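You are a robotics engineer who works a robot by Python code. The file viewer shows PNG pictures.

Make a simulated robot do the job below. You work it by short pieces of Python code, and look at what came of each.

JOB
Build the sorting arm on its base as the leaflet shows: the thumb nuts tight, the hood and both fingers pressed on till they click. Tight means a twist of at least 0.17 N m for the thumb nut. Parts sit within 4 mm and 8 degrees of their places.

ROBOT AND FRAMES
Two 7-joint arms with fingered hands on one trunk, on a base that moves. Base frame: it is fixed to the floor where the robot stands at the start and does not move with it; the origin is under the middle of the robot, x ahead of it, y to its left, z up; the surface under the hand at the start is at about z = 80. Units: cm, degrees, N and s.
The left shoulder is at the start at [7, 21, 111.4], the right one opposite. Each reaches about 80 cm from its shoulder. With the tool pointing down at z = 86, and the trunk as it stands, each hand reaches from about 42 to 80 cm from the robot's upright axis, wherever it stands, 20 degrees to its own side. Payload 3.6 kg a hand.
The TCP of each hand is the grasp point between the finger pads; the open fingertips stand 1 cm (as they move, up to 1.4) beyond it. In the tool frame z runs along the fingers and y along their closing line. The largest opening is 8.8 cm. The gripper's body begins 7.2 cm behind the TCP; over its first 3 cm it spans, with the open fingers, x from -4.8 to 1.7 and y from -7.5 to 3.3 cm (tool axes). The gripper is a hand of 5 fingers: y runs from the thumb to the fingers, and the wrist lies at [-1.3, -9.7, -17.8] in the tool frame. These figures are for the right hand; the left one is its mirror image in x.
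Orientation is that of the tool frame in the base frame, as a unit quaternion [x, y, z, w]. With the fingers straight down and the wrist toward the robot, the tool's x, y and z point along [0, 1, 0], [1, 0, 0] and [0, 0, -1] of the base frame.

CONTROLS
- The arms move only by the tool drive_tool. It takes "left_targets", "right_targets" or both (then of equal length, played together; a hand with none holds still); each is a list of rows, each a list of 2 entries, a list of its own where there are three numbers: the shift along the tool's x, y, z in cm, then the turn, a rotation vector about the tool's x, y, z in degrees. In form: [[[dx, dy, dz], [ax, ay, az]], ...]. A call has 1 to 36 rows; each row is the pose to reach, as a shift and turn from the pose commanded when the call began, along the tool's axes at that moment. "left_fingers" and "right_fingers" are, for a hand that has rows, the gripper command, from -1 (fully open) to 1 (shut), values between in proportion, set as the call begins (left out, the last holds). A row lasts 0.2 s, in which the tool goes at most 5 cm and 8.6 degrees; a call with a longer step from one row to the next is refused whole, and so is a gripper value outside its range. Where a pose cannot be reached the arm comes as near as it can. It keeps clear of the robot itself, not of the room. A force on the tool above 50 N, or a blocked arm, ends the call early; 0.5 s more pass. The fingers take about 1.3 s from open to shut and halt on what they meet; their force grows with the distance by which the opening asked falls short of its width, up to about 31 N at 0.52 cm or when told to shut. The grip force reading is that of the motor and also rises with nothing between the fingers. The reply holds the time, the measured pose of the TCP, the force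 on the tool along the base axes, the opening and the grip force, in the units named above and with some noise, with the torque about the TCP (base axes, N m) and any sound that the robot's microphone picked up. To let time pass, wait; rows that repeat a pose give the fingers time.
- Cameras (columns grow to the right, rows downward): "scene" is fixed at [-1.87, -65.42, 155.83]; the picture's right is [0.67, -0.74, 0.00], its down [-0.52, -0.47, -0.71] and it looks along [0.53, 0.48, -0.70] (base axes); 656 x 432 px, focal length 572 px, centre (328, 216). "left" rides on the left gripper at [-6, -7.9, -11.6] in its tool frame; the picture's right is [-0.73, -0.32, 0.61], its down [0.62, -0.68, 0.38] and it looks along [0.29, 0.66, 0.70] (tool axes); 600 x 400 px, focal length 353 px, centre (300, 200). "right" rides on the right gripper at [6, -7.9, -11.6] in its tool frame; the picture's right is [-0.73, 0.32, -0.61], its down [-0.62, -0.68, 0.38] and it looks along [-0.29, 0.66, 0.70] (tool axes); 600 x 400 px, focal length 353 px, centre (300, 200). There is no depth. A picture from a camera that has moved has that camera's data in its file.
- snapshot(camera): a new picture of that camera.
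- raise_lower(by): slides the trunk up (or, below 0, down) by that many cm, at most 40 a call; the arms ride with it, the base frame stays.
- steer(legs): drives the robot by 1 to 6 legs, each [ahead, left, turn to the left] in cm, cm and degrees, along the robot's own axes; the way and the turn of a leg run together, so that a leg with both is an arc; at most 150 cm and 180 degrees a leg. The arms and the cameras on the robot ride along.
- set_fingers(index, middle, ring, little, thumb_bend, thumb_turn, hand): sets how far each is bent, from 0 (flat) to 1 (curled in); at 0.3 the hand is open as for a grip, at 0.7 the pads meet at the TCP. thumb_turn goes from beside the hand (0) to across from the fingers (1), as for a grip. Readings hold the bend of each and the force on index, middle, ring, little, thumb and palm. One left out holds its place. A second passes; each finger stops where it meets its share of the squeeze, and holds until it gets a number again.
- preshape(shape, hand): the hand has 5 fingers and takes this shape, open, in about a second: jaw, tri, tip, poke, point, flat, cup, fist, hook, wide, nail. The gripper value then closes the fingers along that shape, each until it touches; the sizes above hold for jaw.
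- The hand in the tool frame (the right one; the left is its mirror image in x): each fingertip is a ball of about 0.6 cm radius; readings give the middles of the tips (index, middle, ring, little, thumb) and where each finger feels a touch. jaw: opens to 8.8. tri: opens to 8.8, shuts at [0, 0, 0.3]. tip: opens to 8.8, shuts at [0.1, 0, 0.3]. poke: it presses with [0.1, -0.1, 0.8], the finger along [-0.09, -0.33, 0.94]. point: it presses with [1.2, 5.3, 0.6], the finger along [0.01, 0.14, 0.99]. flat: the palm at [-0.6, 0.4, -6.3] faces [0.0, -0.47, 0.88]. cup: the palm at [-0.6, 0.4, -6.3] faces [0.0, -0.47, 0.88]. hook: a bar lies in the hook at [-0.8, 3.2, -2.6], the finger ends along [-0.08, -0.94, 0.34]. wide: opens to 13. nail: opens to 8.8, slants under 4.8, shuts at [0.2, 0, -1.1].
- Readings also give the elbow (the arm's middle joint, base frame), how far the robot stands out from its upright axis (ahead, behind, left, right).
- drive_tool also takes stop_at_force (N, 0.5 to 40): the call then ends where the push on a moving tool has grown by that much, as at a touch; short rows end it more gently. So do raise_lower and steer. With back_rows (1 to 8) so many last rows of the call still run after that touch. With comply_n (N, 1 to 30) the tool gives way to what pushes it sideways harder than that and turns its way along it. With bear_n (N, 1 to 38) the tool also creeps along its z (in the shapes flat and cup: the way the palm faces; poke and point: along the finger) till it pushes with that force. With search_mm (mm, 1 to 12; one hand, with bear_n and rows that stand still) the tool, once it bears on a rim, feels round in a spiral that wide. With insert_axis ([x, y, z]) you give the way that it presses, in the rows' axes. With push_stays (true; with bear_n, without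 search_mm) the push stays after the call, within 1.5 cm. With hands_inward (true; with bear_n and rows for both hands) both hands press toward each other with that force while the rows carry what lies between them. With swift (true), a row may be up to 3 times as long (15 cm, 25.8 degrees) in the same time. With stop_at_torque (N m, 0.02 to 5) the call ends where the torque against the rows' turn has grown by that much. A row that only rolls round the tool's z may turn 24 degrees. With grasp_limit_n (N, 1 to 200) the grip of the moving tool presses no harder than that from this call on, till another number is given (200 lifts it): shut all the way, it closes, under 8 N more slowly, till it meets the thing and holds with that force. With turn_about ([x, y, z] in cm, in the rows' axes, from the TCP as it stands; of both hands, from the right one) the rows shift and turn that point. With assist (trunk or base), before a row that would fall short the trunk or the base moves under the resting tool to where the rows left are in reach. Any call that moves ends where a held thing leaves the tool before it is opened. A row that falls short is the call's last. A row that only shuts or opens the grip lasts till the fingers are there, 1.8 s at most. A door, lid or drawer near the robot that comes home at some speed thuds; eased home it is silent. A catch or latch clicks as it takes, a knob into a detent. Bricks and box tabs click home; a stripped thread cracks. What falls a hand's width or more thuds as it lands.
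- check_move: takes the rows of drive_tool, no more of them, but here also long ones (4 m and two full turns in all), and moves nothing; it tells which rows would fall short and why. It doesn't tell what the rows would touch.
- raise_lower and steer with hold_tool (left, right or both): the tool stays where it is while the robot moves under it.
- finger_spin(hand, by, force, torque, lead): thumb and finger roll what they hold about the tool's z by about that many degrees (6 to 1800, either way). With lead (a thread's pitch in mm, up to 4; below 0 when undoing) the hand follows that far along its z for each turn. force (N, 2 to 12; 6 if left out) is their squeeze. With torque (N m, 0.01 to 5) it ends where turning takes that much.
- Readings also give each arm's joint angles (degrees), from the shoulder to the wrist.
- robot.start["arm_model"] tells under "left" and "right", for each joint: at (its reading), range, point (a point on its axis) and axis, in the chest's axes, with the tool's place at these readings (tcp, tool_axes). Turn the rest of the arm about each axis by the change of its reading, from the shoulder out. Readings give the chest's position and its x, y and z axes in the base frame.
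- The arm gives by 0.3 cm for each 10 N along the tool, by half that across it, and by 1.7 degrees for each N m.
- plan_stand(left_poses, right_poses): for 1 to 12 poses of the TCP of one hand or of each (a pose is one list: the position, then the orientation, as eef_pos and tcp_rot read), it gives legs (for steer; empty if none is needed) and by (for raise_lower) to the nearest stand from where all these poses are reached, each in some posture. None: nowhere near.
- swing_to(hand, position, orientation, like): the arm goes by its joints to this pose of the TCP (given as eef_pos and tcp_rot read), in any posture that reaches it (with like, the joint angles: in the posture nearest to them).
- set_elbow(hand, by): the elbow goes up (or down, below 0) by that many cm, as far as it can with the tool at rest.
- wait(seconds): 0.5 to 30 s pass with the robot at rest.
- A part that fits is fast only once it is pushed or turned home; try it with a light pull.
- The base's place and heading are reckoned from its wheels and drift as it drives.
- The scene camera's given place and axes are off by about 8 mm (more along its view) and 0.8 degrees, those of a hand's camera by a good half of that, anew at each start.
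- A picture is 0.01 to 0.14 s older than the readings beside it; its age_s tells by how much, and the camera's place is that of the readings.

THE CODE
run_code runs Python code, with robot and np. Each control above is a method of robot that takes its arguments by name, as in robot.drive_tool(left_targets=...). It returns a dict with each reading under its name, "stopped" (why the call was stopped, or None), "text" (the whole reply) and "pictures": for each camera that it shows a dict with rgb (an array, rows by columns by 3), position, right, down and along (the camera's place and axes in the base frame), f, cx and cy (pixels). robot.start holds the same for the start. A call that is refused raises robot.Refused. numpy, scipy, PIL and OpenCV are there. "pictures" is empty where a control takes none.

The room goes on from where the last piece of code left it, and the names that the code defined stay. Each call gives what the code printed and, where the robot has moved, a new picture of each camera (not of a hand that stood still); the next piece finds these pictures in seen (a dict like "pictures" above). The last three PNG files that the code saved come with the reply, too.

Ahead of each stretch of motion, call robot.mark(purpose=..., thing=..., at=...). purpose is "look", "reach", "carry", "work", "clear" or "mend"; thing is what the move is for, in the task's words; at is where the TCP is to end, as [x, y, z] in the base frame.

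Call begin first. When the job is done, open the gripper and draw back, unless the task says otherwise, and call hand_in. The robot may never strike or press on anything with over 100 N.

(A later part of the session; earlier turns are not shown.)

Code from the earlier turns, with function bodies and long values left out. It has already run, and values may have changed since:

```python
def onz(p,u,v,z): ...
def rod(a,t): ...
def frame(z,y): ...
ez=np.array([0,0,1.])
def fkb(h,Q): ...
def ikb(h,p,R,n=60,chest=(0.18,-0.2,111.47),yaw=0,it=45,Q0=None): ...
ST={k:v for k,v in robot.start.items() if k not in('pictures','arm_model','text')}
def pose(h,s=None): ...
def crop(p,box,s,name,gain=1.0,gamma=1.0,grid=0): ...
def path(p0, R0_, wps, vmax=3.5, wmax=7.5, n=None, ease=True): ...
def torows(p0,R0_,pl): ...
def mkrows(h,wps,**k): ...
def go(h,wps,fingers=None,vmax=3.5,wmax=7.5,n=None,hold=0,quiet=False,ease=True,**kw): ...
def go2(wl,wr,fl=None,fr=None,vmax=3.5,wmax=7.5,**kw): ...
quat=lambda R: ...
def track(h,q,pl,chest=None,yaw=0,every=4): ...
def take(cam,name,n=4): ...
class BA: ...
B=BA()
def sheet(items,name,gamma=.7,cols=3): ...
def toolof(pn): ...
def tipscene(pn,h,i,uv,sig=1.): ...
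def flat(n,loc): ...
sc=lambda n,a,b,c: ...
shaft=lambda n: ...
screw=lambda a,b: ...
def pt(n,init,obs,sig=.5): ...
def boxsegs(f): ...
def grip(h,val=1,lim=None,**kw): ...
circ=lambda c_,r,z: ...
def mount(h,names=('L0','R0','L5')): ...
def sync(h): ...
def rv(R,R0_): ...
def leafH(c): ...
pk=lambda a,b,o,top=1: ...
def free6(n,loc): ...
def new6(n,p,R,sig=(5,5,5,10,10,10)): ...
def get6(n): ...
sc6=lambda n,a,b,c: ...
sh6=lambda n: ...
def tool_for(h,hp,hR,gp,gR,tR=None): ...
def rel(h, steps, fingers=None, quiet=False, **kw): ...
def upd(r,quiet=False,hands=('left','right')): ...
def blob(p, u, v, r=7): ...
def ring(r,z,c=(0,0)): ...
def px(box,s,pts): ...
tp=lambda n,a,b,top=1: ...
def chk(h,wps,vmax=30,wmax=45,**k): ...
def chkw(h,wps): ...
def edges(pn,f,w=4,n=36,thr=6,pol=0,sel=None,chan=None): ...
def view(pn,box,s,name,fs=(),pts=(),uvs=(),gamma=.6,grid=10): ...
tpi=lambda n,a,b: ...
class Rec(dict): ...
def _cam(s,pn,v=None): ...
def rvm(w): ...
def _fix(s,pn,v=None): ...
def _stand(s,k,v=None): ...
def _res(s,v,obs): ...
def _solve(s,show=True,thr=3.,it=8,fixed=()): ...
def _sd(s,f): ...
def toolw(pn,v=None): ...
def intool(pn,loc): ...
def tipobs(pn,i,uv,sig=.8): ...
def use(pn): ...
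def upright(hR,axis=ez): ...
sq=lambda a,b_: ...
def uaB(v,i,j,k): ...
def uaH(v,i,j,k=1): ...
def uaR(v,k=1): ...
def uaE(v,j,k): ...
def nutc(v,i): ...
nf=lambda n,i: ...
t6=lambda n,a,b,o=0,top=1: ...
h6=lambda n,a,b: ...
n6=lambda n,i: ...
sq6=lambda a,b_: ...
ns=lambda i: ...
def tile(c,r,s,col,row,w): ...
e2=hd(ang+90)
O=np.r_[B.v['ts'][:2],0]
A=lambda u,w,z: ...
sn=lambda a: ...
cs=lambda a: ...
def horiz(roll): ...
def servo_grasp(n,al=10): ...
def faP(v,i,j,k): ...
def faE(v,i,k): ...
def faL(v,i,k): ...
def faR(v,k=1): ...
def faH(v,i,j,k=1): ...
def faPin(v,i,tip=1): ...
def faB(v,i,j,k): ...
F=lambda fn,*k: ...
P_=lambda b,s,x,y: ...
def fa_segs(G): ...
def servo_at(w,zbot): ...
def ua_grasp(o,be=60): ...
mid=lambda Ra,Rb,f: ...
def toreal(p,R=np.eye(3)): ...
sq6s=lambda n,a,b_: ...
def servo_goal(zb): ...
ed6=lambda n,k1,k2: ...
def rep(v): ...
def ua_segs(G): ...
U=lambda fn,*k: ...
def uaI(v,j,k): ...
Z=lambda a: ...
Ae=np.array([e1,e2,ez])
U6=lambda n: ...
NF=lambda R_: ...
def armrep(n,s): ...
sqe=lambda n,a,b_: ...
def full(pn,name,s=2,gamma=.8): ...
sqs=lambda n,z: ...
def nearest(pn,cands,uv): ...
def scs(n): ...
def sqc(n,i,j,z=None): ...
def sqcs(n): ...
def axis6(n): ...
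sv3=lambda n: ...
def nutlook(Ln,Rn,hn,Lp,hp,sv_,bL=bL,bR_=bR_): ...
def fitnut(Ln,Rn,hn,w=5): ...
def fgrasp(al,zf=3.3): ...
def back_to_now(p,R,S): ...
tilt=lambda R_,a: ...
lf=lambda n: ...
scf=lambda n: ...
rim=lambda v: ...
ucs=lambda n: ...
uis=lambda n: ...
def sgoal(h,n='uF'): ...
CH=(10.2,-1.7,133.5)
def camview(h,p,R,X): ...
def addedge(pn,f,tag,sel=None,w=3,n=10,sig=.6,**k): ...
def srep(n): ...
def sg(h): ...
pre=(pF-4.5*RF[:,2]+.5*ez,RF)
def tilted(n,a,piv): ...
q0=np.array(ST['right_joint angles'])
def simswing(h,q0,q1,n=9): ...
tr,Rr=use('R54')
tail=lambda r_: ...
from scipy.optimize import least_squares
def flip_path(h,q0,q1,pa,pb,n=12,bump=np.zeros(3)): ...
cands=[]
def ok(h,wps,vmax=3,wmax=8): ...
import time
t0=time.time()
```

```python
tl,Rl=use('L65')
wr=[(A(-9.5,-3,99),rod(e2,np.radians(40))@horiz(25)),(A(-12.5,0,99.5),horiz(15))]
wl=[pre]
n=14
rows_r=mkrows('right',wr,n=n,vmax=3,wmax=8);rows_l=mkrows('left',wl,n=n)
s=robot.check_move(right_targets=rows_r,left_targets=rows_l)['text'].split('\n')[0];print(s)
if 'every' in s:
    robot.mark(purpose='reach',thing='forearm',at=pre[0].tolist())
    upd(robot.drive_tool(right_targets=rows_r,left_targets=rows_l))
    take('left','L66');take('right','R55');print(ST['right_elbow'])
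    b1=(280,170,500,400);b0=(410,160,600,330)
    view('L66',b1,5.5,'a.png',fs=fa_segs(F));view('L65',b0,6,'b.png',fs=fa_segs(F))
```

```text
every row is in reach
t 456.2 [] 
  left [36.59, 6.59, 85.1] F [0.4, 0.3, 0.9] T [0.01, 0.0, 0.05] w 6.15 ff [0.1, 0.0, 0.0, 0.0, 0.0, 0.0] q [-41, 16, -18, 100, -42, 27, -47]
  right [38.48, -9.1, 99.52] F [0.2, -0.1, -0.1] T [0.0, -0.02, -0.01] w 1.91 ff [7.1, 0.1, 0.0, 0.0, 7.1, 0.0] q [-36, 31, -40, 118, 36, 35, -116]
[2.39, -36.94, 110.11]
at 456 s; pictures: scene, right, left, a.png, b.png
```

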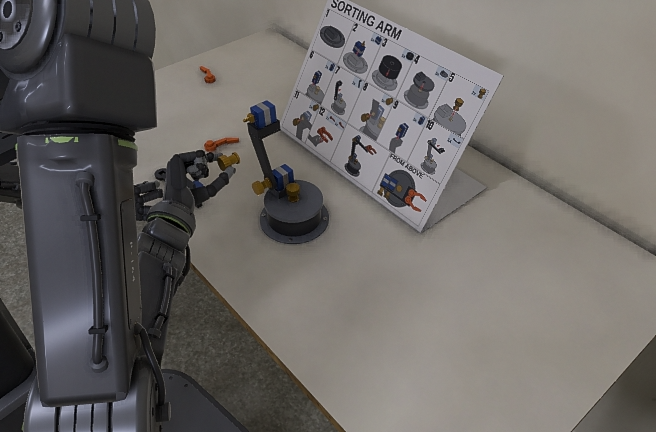

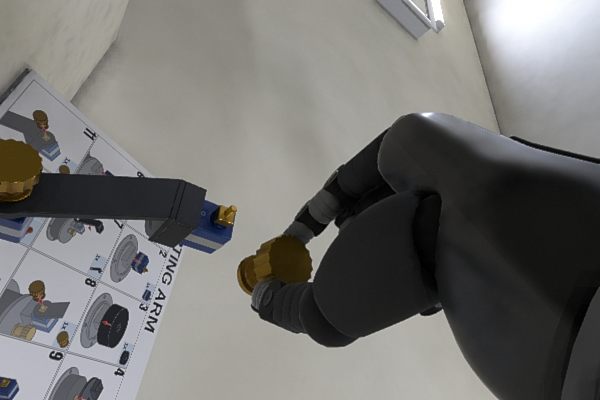

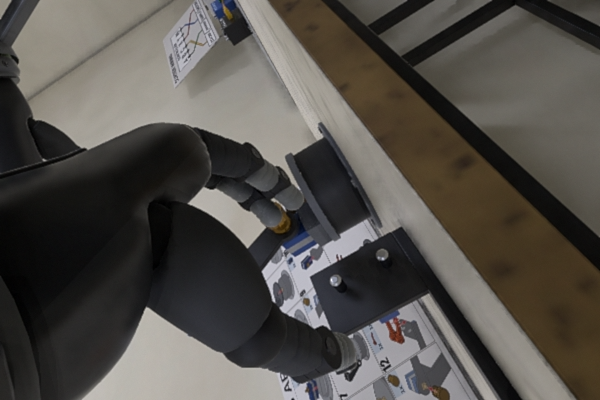

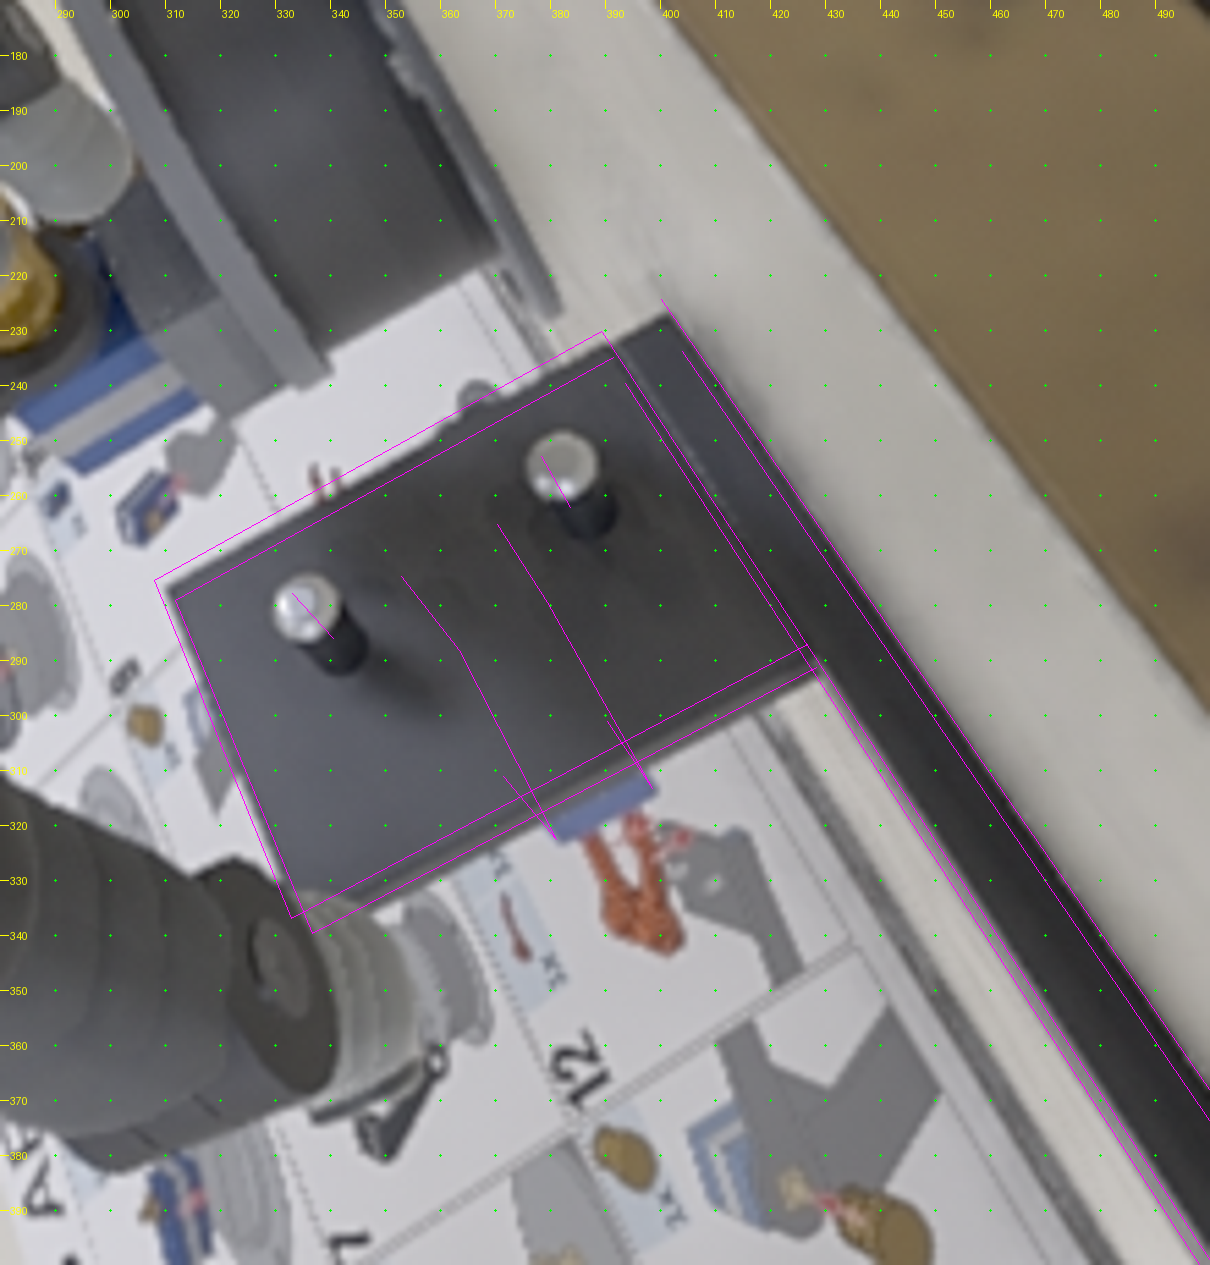

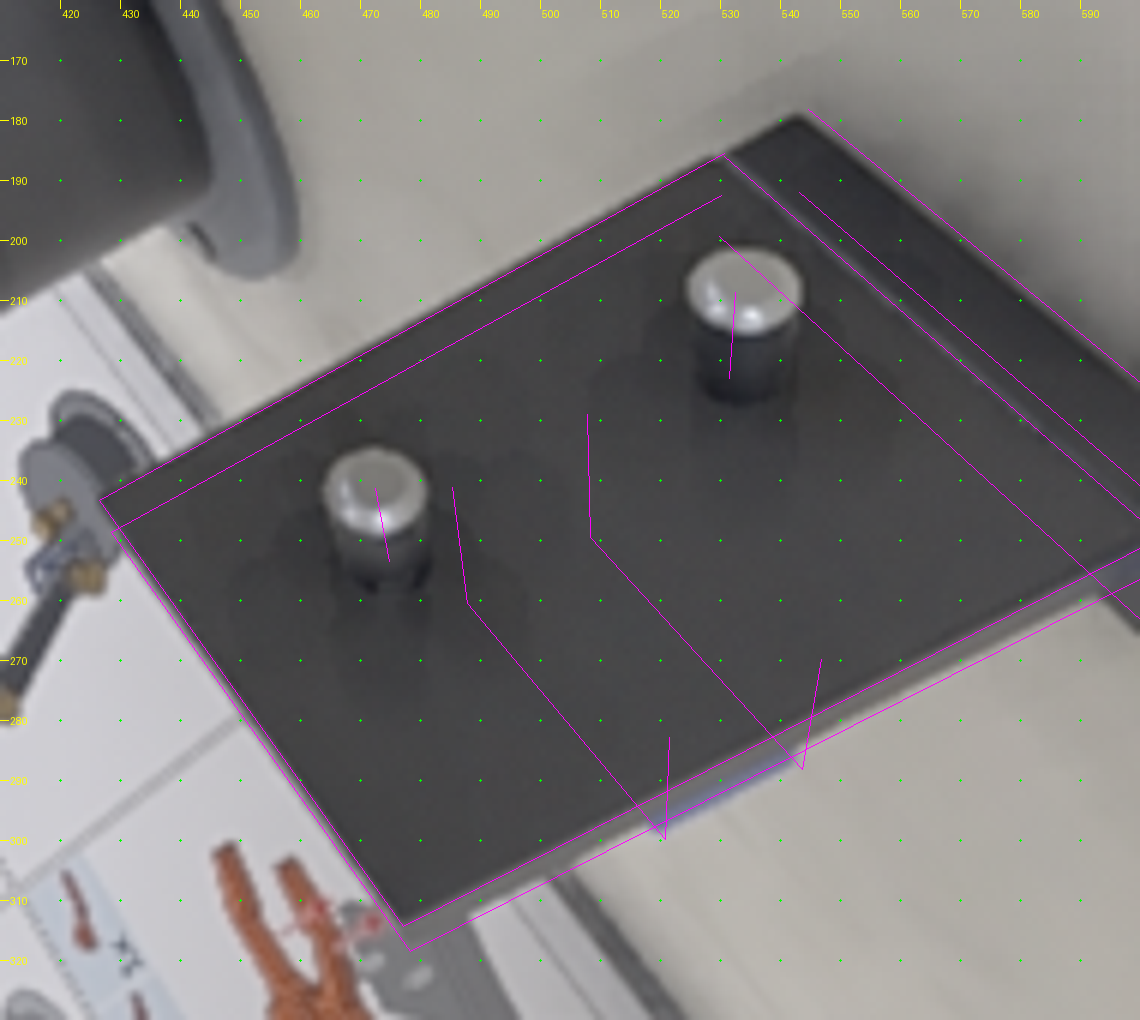

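```python
fcs=lambda G:[G(faP,i,j,k) for i in(0,1) for j in(0,1) for k in(1,2)]
B.add('L66',F(faPin,0),P_(b1,5.5,562,466),.4,'pin');B.add('L66',F(faPin,1),P_(b1,5.5,307,607),.4,'pin')
B.add('L66',F(faPin,0,0),P_(b1,5.5,589,511),.7,'pin');B.add('L66',F(faPin,1,0),P_(b1,5.5,341,647),.7,'pin')
B.add('L65',F(faPin,0),P_(b0,6,745,286),.4,'pin');B.add('L65',F(faPin,1),P_(b0,6,375,486),.4,'pin')
B.add('L65',F(faPin,0,0),P_(b0,6,743,370),.8,'pin');B.add('L65',F(faPin,1,0),P_(b0,6,386,558),.8,'pin')
B.add('L66',F(faP,1,1,2),P_(b1,5.5,163,587),.5,'f');B.add('L66',F(faE,1,0),P_(b1,5.5,668,312),.6,'f');B.add('L66',F(faP,1,0,1),P_(b1,5.5,817,657),.6,'f')
B.add('L65',F(faP,1,1,2),P_(b0,6,101,499),.5,'f');B.add('L65',F(faE,1,0),P_(b0,6,800,111),.6,'f');B.add('L65',F(faP,1,0,2),P_(b0,6,400,922),.5,'f');B.add('L65',F(faP,0,0,2),P_(b0,6,410,950),.6,'f')
B.solve(show=['f','fa','fp','stand4'])
c=B.cam('L66');print(onz(c,*P_(b1,5.5,680,10),80.08),onz(c,*P_(b1,5.5,1205,715),80.08),c['position'])
fR=rod([0,0,1],np.radians(B.v['f'][2]));fP=np.array([B.v['f'][0],B.v['f'][1],80.08])
a=B.v['fa'];Rl_=frame([-cs(15),0,-sn(15)],[0,1,0]);gp=np.array([.32,(a[0]+a[1])/2+.1,3.2])-Rl_@[0,0,.3]
pF,RF=fP+fR@gp,fR@Rl_;print(pF,pF+RF@[-6,-7.9,-11.6],toolw('L66')[0]+4.5*RF[:,2]-.5*ez-pF)
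```

```text
f [ 42.3   17.4  176.13] +- [0.05 0.08 0.22]
fa [12.77  9.05  0.03  0.61  5.83  0.57  0.66  1.47] +- [0.08 0.08 0.02 0.02 0.03 0.01 0.03 0.04]
fp [11.25  1.71  4.4   1.75] +- [0.08 0.02 0.02 0.04]
stand4 [0.23 0.14 0.26] +- [0.05 0.05 0.13]
rms 0.7 [('S3', 'ua', [2.2, -1.5]), ('R0', 'ua', [3.4, -2.2]), ('S9', 'f', [-2.4, -1.3]), ('L36', 'ts', [2.4, 1.1]), ('R25', 'ua', [1.0, -2.3]), ('L40', 'hU', [3.5, 0.3]), ('L40', 'hU', [3.1, 0.9])]
[32.37  8.7  80.08] [33.34 12.82 80.08] [24.14 15.84 82.04]
[40.95  6.45 83.36] [28.75 15.19 80.56] [-0.    0.07  0.05]
at 456 s; pictures: none, as the robot has not moved
```

```python
tl,Rl=use('L66')
robot.mark(purpose='reach',thing='forearm',at=pF.tolist())
go('left',[(pF-2*RF[:,2],RF),(pF,RF)],vmax=1.1,stop_at_force=4)
take('left','L67')
b1=(230,130,480,380)
view('L67',b1,5,'a.png',fs=fa_segs(F));t,R=toolw('L67');print(R.T@(t-pF))
```

```text
t 458.8 [] 
  left [40.92, 6.28, 83.26] F [-0.1, -0.1, 0.2] T [0.0, -0.02, -0.01] w 6.15 ff [0.0, 0.0, 0.0, 0.0, 0.0, 0.1] q [-32, 15, -20, 94, -42, 25, -44]
[-0.   -0.    0.04]
at 459 s; pictures: scene, left, a.png
```

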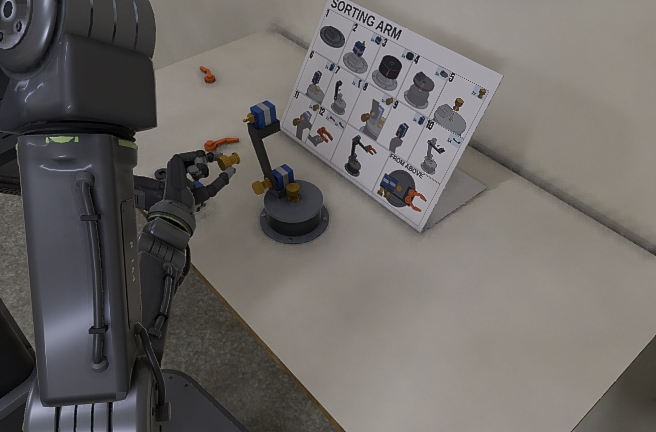

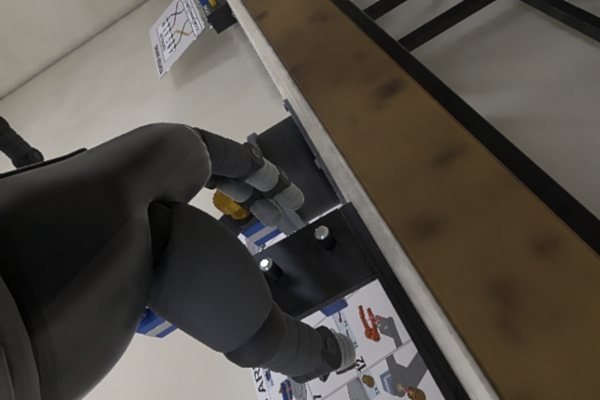

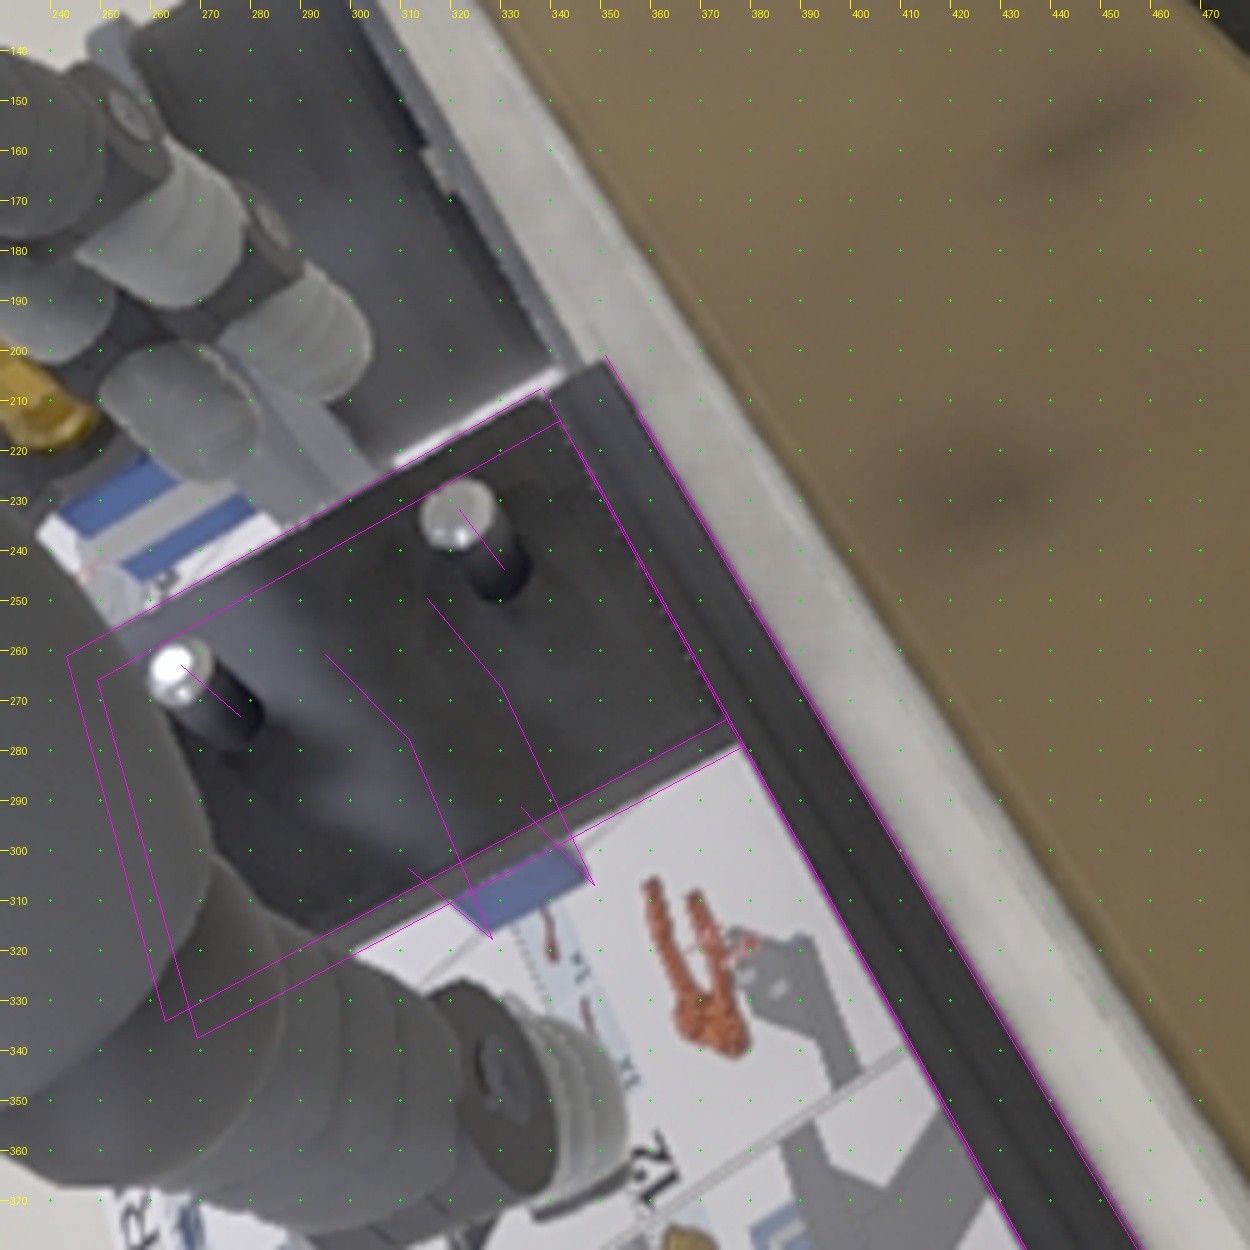

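```python
grip('left',1,lim=14)
t,R=use('L67')
robot.mark(purpose='carry',thing='forearm',at=(t+[0,0,3]).tolist())
go('left',[(t+[0,.3,3],R)],vmax=1)
print(ST['left_fingertips'],ST['left_touch'])
take('left','L68')
t67,R67=toolw('L67');t68,R68=toolw('L68');new6('hF',t68+R68@R67.T@(fP-t67),R68@R67.T@fR,sig=(1,1,1,6,6,6))
F6=lambda n:(lambda fn,*k:free6(n,lambda v:fn(v,*k)))
view('L68',(230,130,500,400),4.5,'a.png',fs=fa_segs(F6('hF')))
```

```text
t 460.6 [] 
  left [40.91, 6.27, 83.27] F [0.07, 0.05, 0.09] T [0.0, -0.02, 0.01] w 3.33 ff [6.2, 4.7, 0.1, 0.0, 11.2, 0.0] q [-32, 15, -20, 94, -42, 25, -44]
  tips [[-0.69, 2.2, 0.24], [0.72, 2.15, 0.39], [2.13, -0.58, -4.76], [2.95, -0.73, -5.41], [0.05, -2.36, 0.18]] gf 14.0 {'left_touch': [[-0.76, 1.83, 0.29], [0.72, 1.79, 0.33], None, None, [0.03, -2.0, 0.21]]}
t 462.1 [] 
  left [41.0, 6.53, 86.42] F [0.6, -0.5, 0.1] T [-0.01, 0.05, -0.04] w 3.11 ff [7.8, 6.0, 0.0, 0.0, 13.7, 0.1] q [-34, 20, -22, 102, -42, 20, -40]
[[-0.69, 2.11, 0.36], [0.72, 2.15, 0.39], [2.04, -0.53, -5.47], [3.0, -0.6, -5.75], [-0.04, -2.43, 0.21]] [[-0.65, 1.78, 0.33], [0.71, 1.83, 0.35], None, None, [-0.01, -1.94, 0.28]]
at 462 s; pictures: scene, left, a.png
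```

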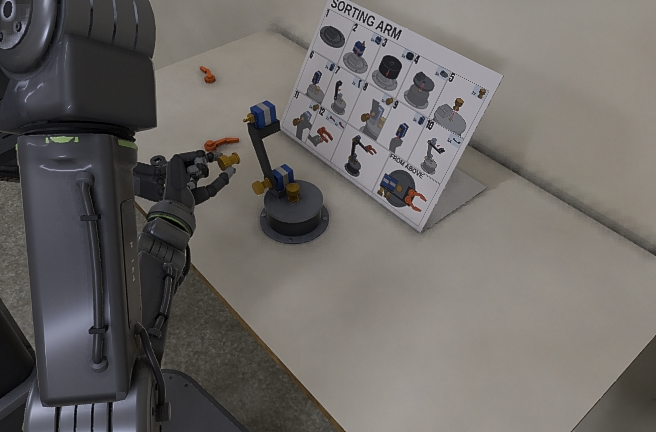

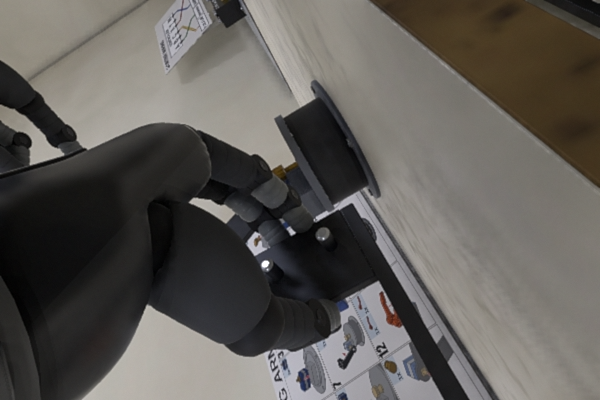

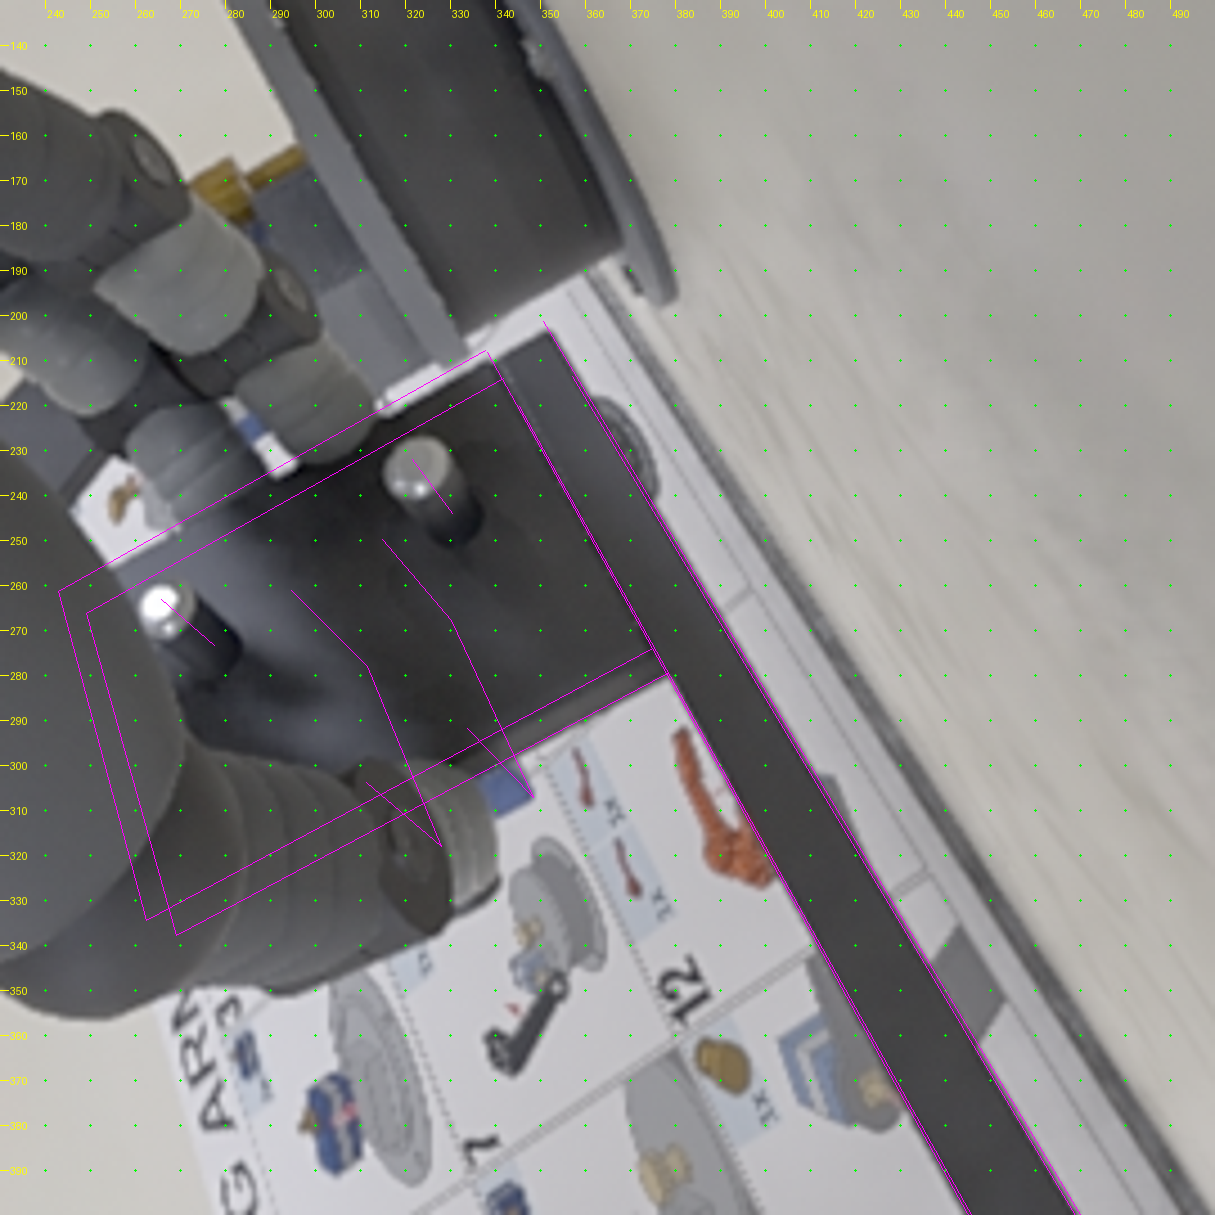

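```python
b1=(230,130,500,400)
B.add('L68',F6('hF')(faPin,0),P_(b1,4.5,418,462),.4,'pin');B.add('L68',F6('hF')(faPin,1),P_(b1,4.5,162,605),.5,'pin')
B.add('L68',F6('hF')(faE,1,0),P_(b1,4.5,548,328),.6,'hF')
addedge('L68',F6('hF')(faL,1,0),'hF',n=30,sel=lambda a:235<a[1]<395,w=3);addedge('L68',F6('hF')(faL,-1,1),'hF',n=30,sel=lambda a:335<a[1]<395,w=3)
addedge('L68',lambda v:np.array([F6('hF')(faP,0,0,k)(v) for k in(1,2)]),'hF',n=20,sel=lambda a:350<a[0]<376)
B.solve(show=['hF'])
def fgoal(g,s='sB2'):
    sp,sR=get6(s);return sqc(s,0,0)(B.v)+g*sR[:,2],sR@np.diag([1,-1,-1.])     # g: flat face before the square's top
tl,Rl=use('L68')
ph,Rh=tool_for('left',*get6('hF'),*fgoal(1.09+.66+.9));print(Ae@(ph-O),Ae@Rh)
wl=[(A(-6,19,94),mid(Rl,Rh,.4)),(A(-2.5,16,104),mid(Rl,Rh,.85)),(A(-2.5,6,107),Rh),(ph+4.5*ez+1.0*e2,Rh),(ph+2*ez,Rh),(ph,Rh)]
print(ok('left',wl,vmax=5,wmax=10))
```

```text
hF [42.25 17.83 83.15  0.21 -0.53  0.42] +- [0.27 0.12 0.07 0.21 0.75 1.23]
rms 0.71 [('S3', 'ua', [2.2, -1.5]), ('R0', 'ua', [3.4, -2.2]), ('S9', 'f', [-2.4, -1.3]), ('L36', 'ts', [2.4, 1.1]), ('R25', 'ua', [1.0, -2.3]), ('L40', 'hU', [3.5, 0.3]), ('L40', 'hU', [3.1, 0.9]), ('L68', 'hF', [-0.2, -0.1, -0.1, 0.1, -0.1, -0.2, -0.1, 0.2, 2.4, -0.1, 0.0, 0.0, 0.1, -0.0, -0.0, 0.3])]
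[ -2.62  -4.06 101.18] [[ 0.96 -0.02 -0.26]
 [-0.04 -1.   -0.06]
 [-0.26  0.06 -0.96]]
every row is in reach
at 462 s; pictures: scene
```

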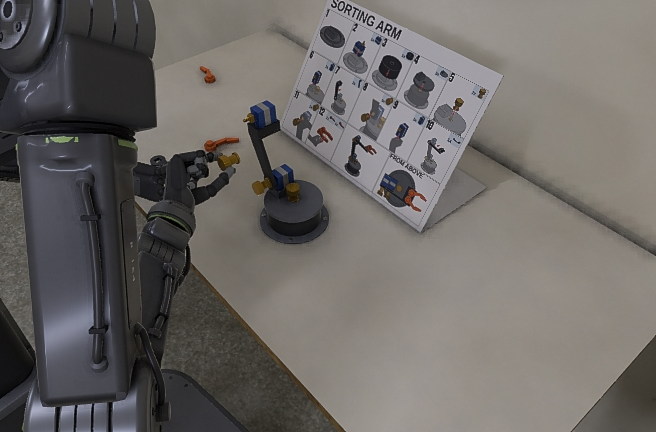

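```python
robot.mark(purpose='carry',thing='forearm',at=ph.tolist())
go('left',wl,vmax=2.8,wmax=6.5,hold=1)
take('left','L69');take('right','R56');take('scene','S21')
t68,R68=toolw('L68');p_,R_=get6('hF');t69,R69=toolw('L69')
new6('hF2',t69+R69@R68.T@(p_-t68),R69@R68.T@R_,sig=(.5,.5,.5,3,3,3))
b1=(230,130,500,400);b2=(150,130,310,400)
view('L69',b1,4.5,'a.png',fs=fa_segs(F6('hF2')))
view('R56',(120,130,330,400),4.5,'b.png',fs=fa_segs(F6('hF2'))+sv3('sB2')+[sqs('sB2',1.14)],pts=[sh6('sB2')])
view('S21',(220,85,340,175),10,'c.png',fs=fa_segs(F6('hF2'))+sv3('sB2'),pts=[sh6('sB2')])
```

```text
t 467.7 [] 
  left [47.66, -14.75, 101.12] F [-0.2, -0.9, 0.1] T [0.01, 0.03, 0.0] w 2.95 ff [4.7, 8.9, 0.0, 0.0, 13.5, 0.1] q [68, 12, -91, 86, 102, -53, -31]
at 468 s; pictures: scene, left, a.png, b.png, c.png
```

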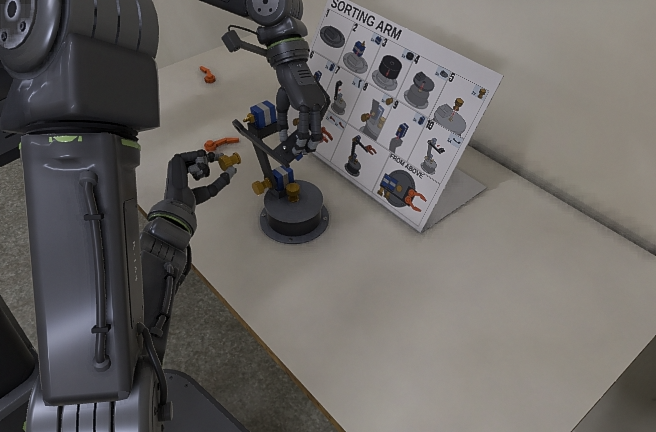

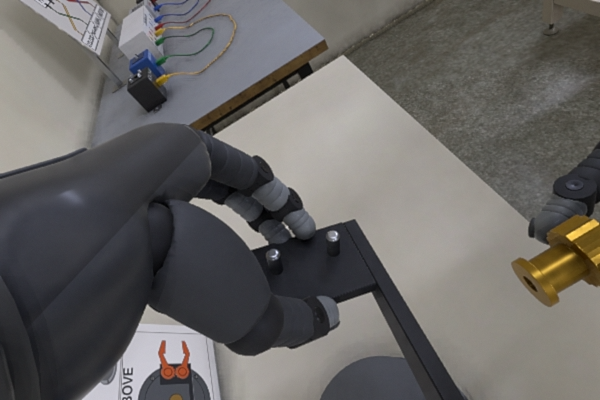

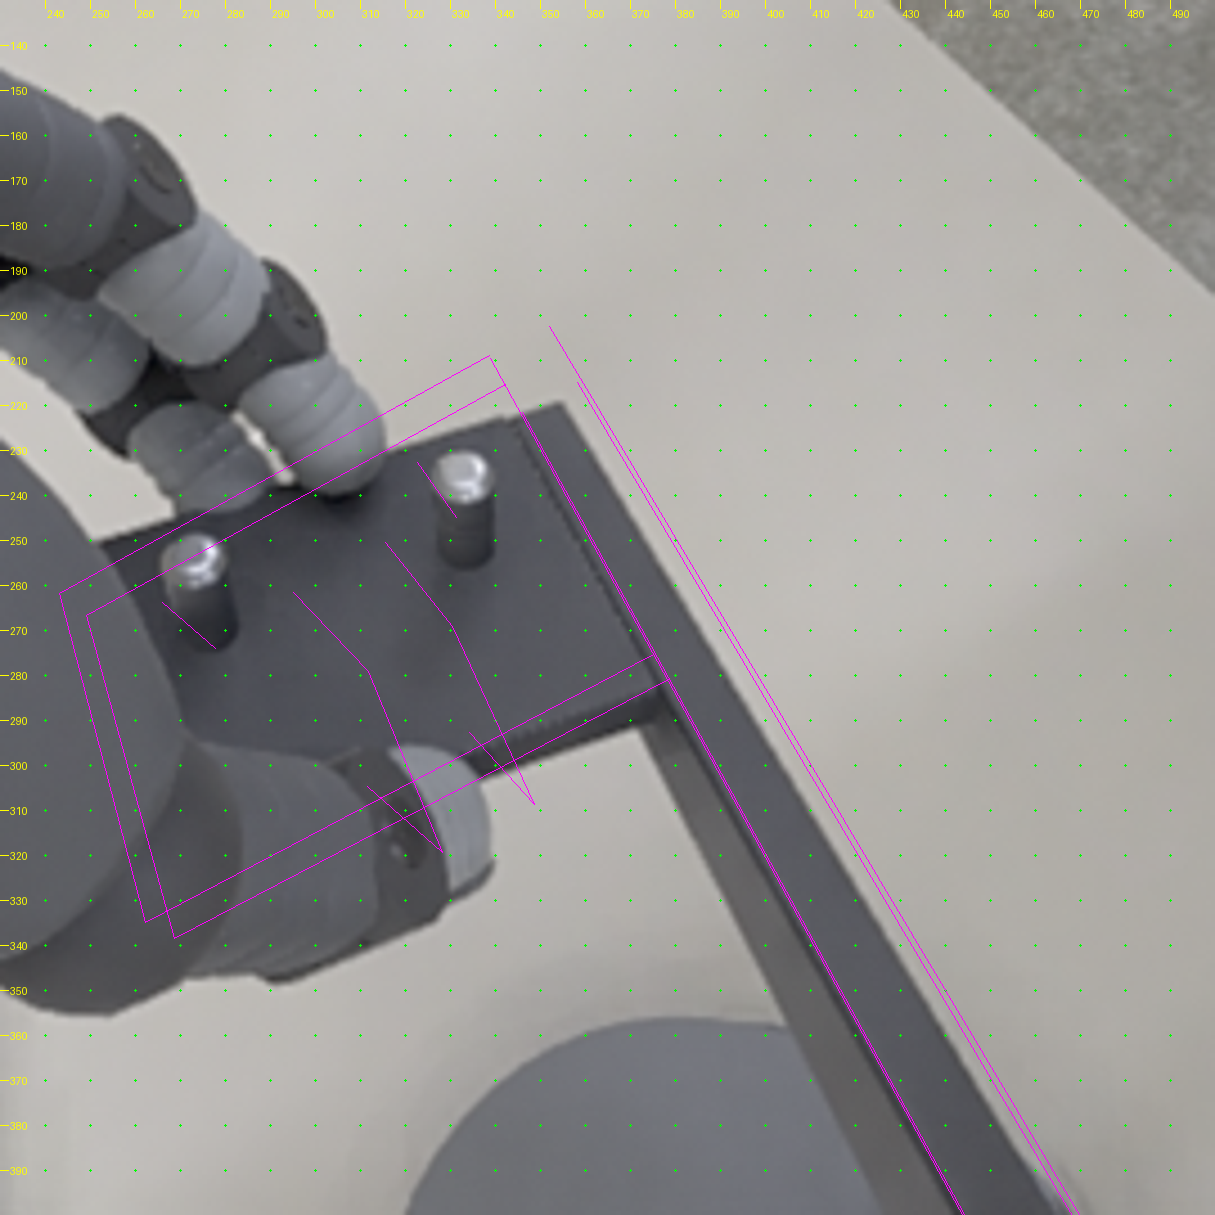

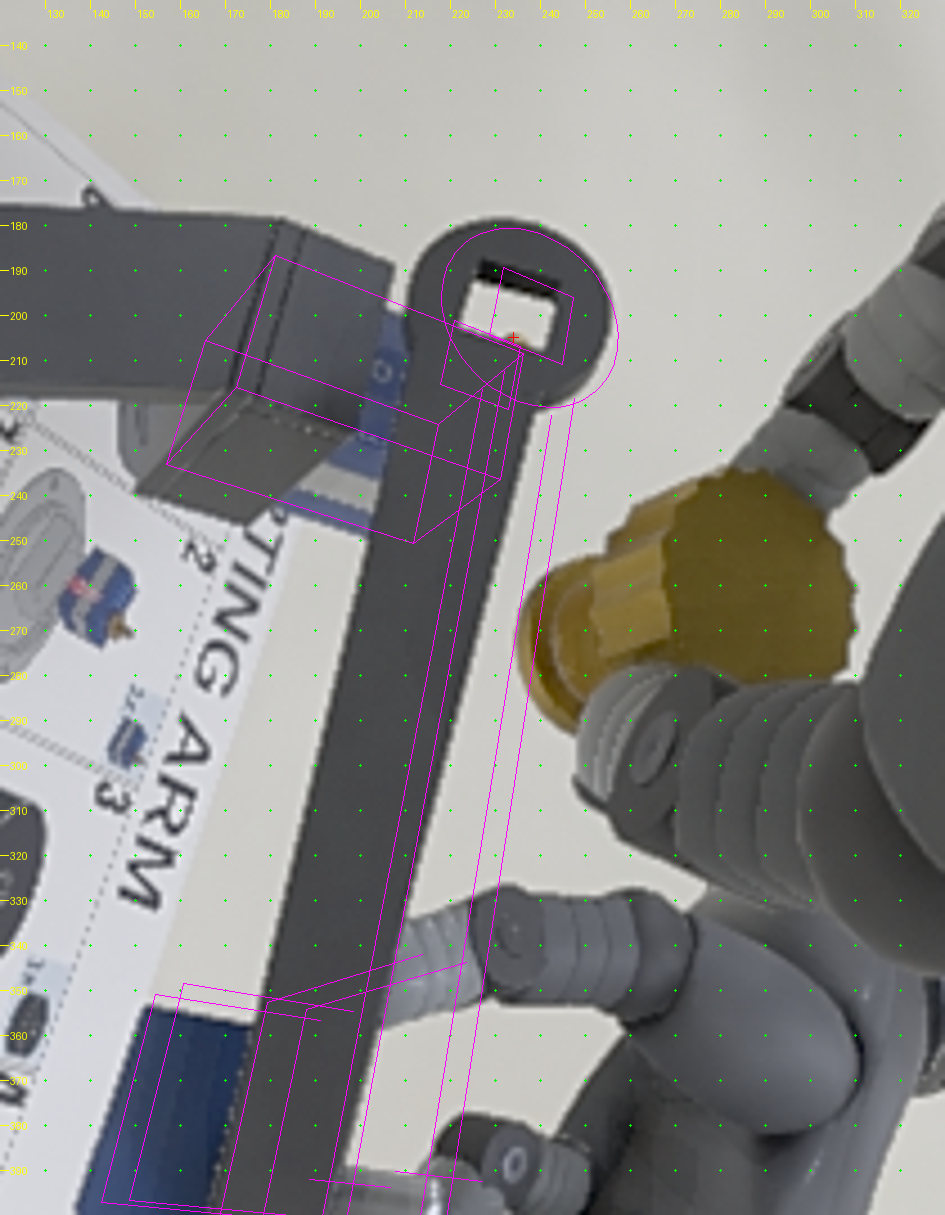

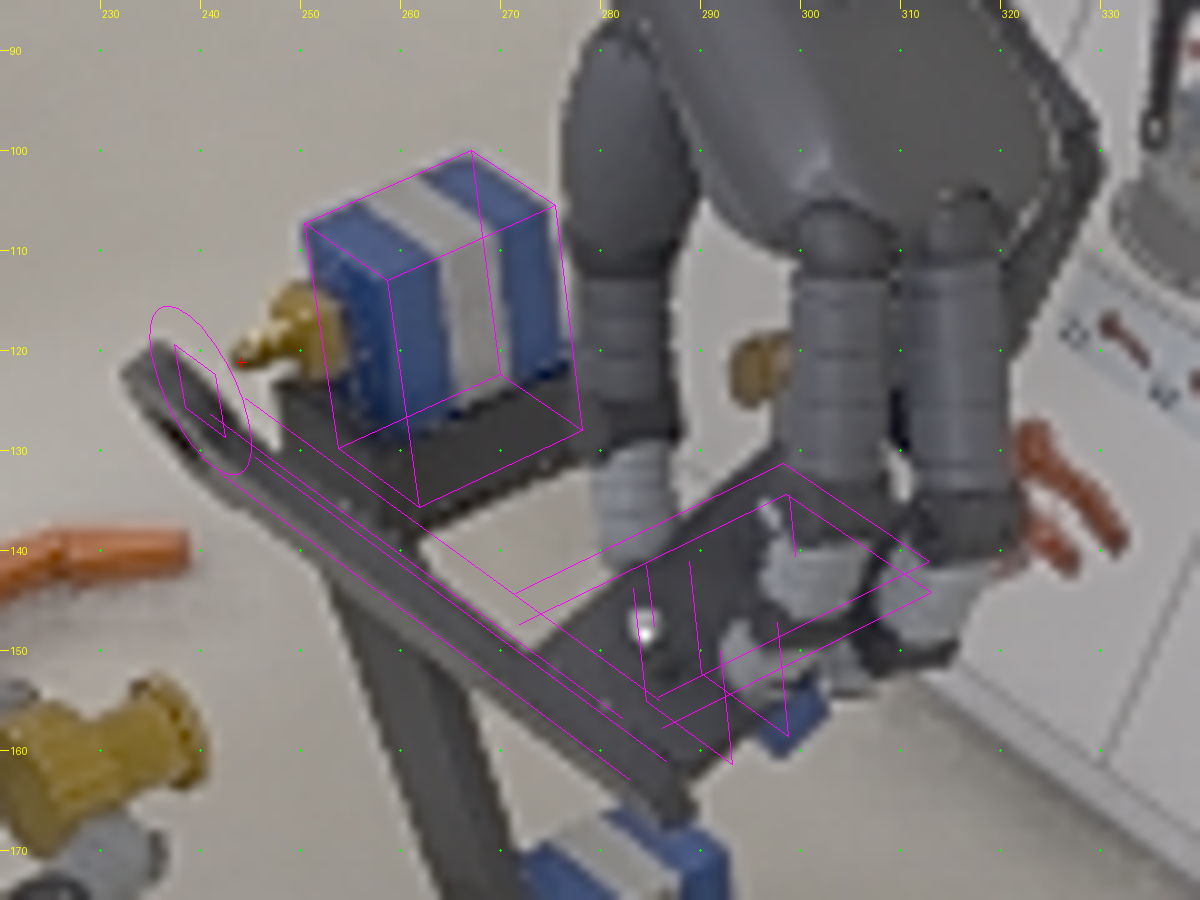

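```python
print(ST['left_fingertips'],ST['left_touch'],ST['left_finger forces'])
B.obs=[o for o in B.obs if o[4]!='hF2']
p_,R_=get6('hF2');D=rod(e2,np.radians(-20));c_=F6('hF2')(lambda v:[.3,11,3.2])(B.v)
new6('hF2',c_+D@(p_-c_),D@R_,sig=(1,1,1,8,8,8));G=F6('hF2')
bb=(120,130,330,400)
B.add('L69',G(faPin,0),P_(b1,4.5,464,474),.4,'hF2');B.add('L69',G(faPin,1),P_(b1,4.5,194,557),.4,'hF2')
B.add('L69',G(faPin,0,0),P_(b1,4.5,466,545),.8,'hF2');B.add('L69',G(faPin,1,0),P_(b1,4.5,210,623),.8,'hF2')
B.add('L69',G(faE,1,0),P_(b1,4.5,562,400),.6,'hF2')
B.add('L69',G(faL,1,0),px(b1,4.5,[(690,615),(880,930),(1040,1190)]),.8,'hF2')
B.add('R56',G(faR,0),px(bb,4.5,[(500,218),(560,236),(600,275),(611,320),(590,378),(412,290),(440,240)]),.8,'hF2')
B.solve(show=['hF2'])
t69,R69=toolw('L69');p_,R_=get6('hF2');print('in hand',R69.T@R_,'vs goal',Ae@rv(R_,fgoal(0)[1]),Ae@(p_-fgoal(0)[0]))
for i in (0,1,4):print('tip in F',R_.T@(t69+R69@ST['left_fingertips'][i]-p_),'touch',R_.T@(t69+R69@ST['left_touch'][i]-p_))
view('L69',b1,4.5,'a.png',fs=fa_segs(G))
view('R56',bb,4.5,'b.png',fs=fa_segs(G)+[G(faR,0)]+sv3('sB2')+[sqs('sB2',1.14)],pts=[sh6('sB2')])
view('S21',(220,85,340,175),10,'c.png',fs=fa_segs(G)+sv3('sB2'),pts=[sh6('sB2')])
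```

```text
[[-0.73, 1.85, 0.3], [0.72, 2.15, 0.39], [2.1, -0.31, -5.55], [3.14, -0.6, -5.92], [-0.03, -2.18, 0.19]] [[-0.74, 1.9, 0.91], [0.67, 1.84, 0.33], None, None, [0.0, -1.93, 0.25]] [4.7, 8.9, 0.0, 0.0, 13.5, 0.1]
hF2 [46.57 -3.46 99.31  3.62  0.15  1.95] +- [0.09 0.09 0.08 0.66 0.63 0.31]
rms 0.71 [('S3', 'ua', [2.2, -1.5]), ('R0', 'ua', [3.4, -2.2]), ('S9', 'f', [-2.4, -1.3]), ('L36', 'ts', [2.4, 1.1]), ('R25', 'ua', [1.0, -2.3]), ('L40', 'hU', [3.5, 0.3]), ('L40', 'hU', [3.1, 1.0]), ('L68', 'hF', [-0.2, -0.1, -0.1, 0.1, -0.1, -0.2, -0.1, 0.2, 2.4, -0.1, 0.0, 0.0, 0.1, -0.0, -0.0, 0.3])]
in hand [[-0.57  0.03  0.82]
 [ 0.08  1.    0.02]
 [-0.81  0.07 -0.58]] vs goal [  3.7  -19.49   1.16] [-2.39 -0.28 -0.64]
tip in F [ 1.14 12.63  2.61] touch [ 0.66 12.72  2.25]
tip in F [ 0.26 12.98  3.75] touch [ 0.31 12.67  3.74]
tip in F [0.52 8.63 3.18] touch [0.48 8.88 3.17]
at 468 s; pictures: a.png, b.png, c.png
```

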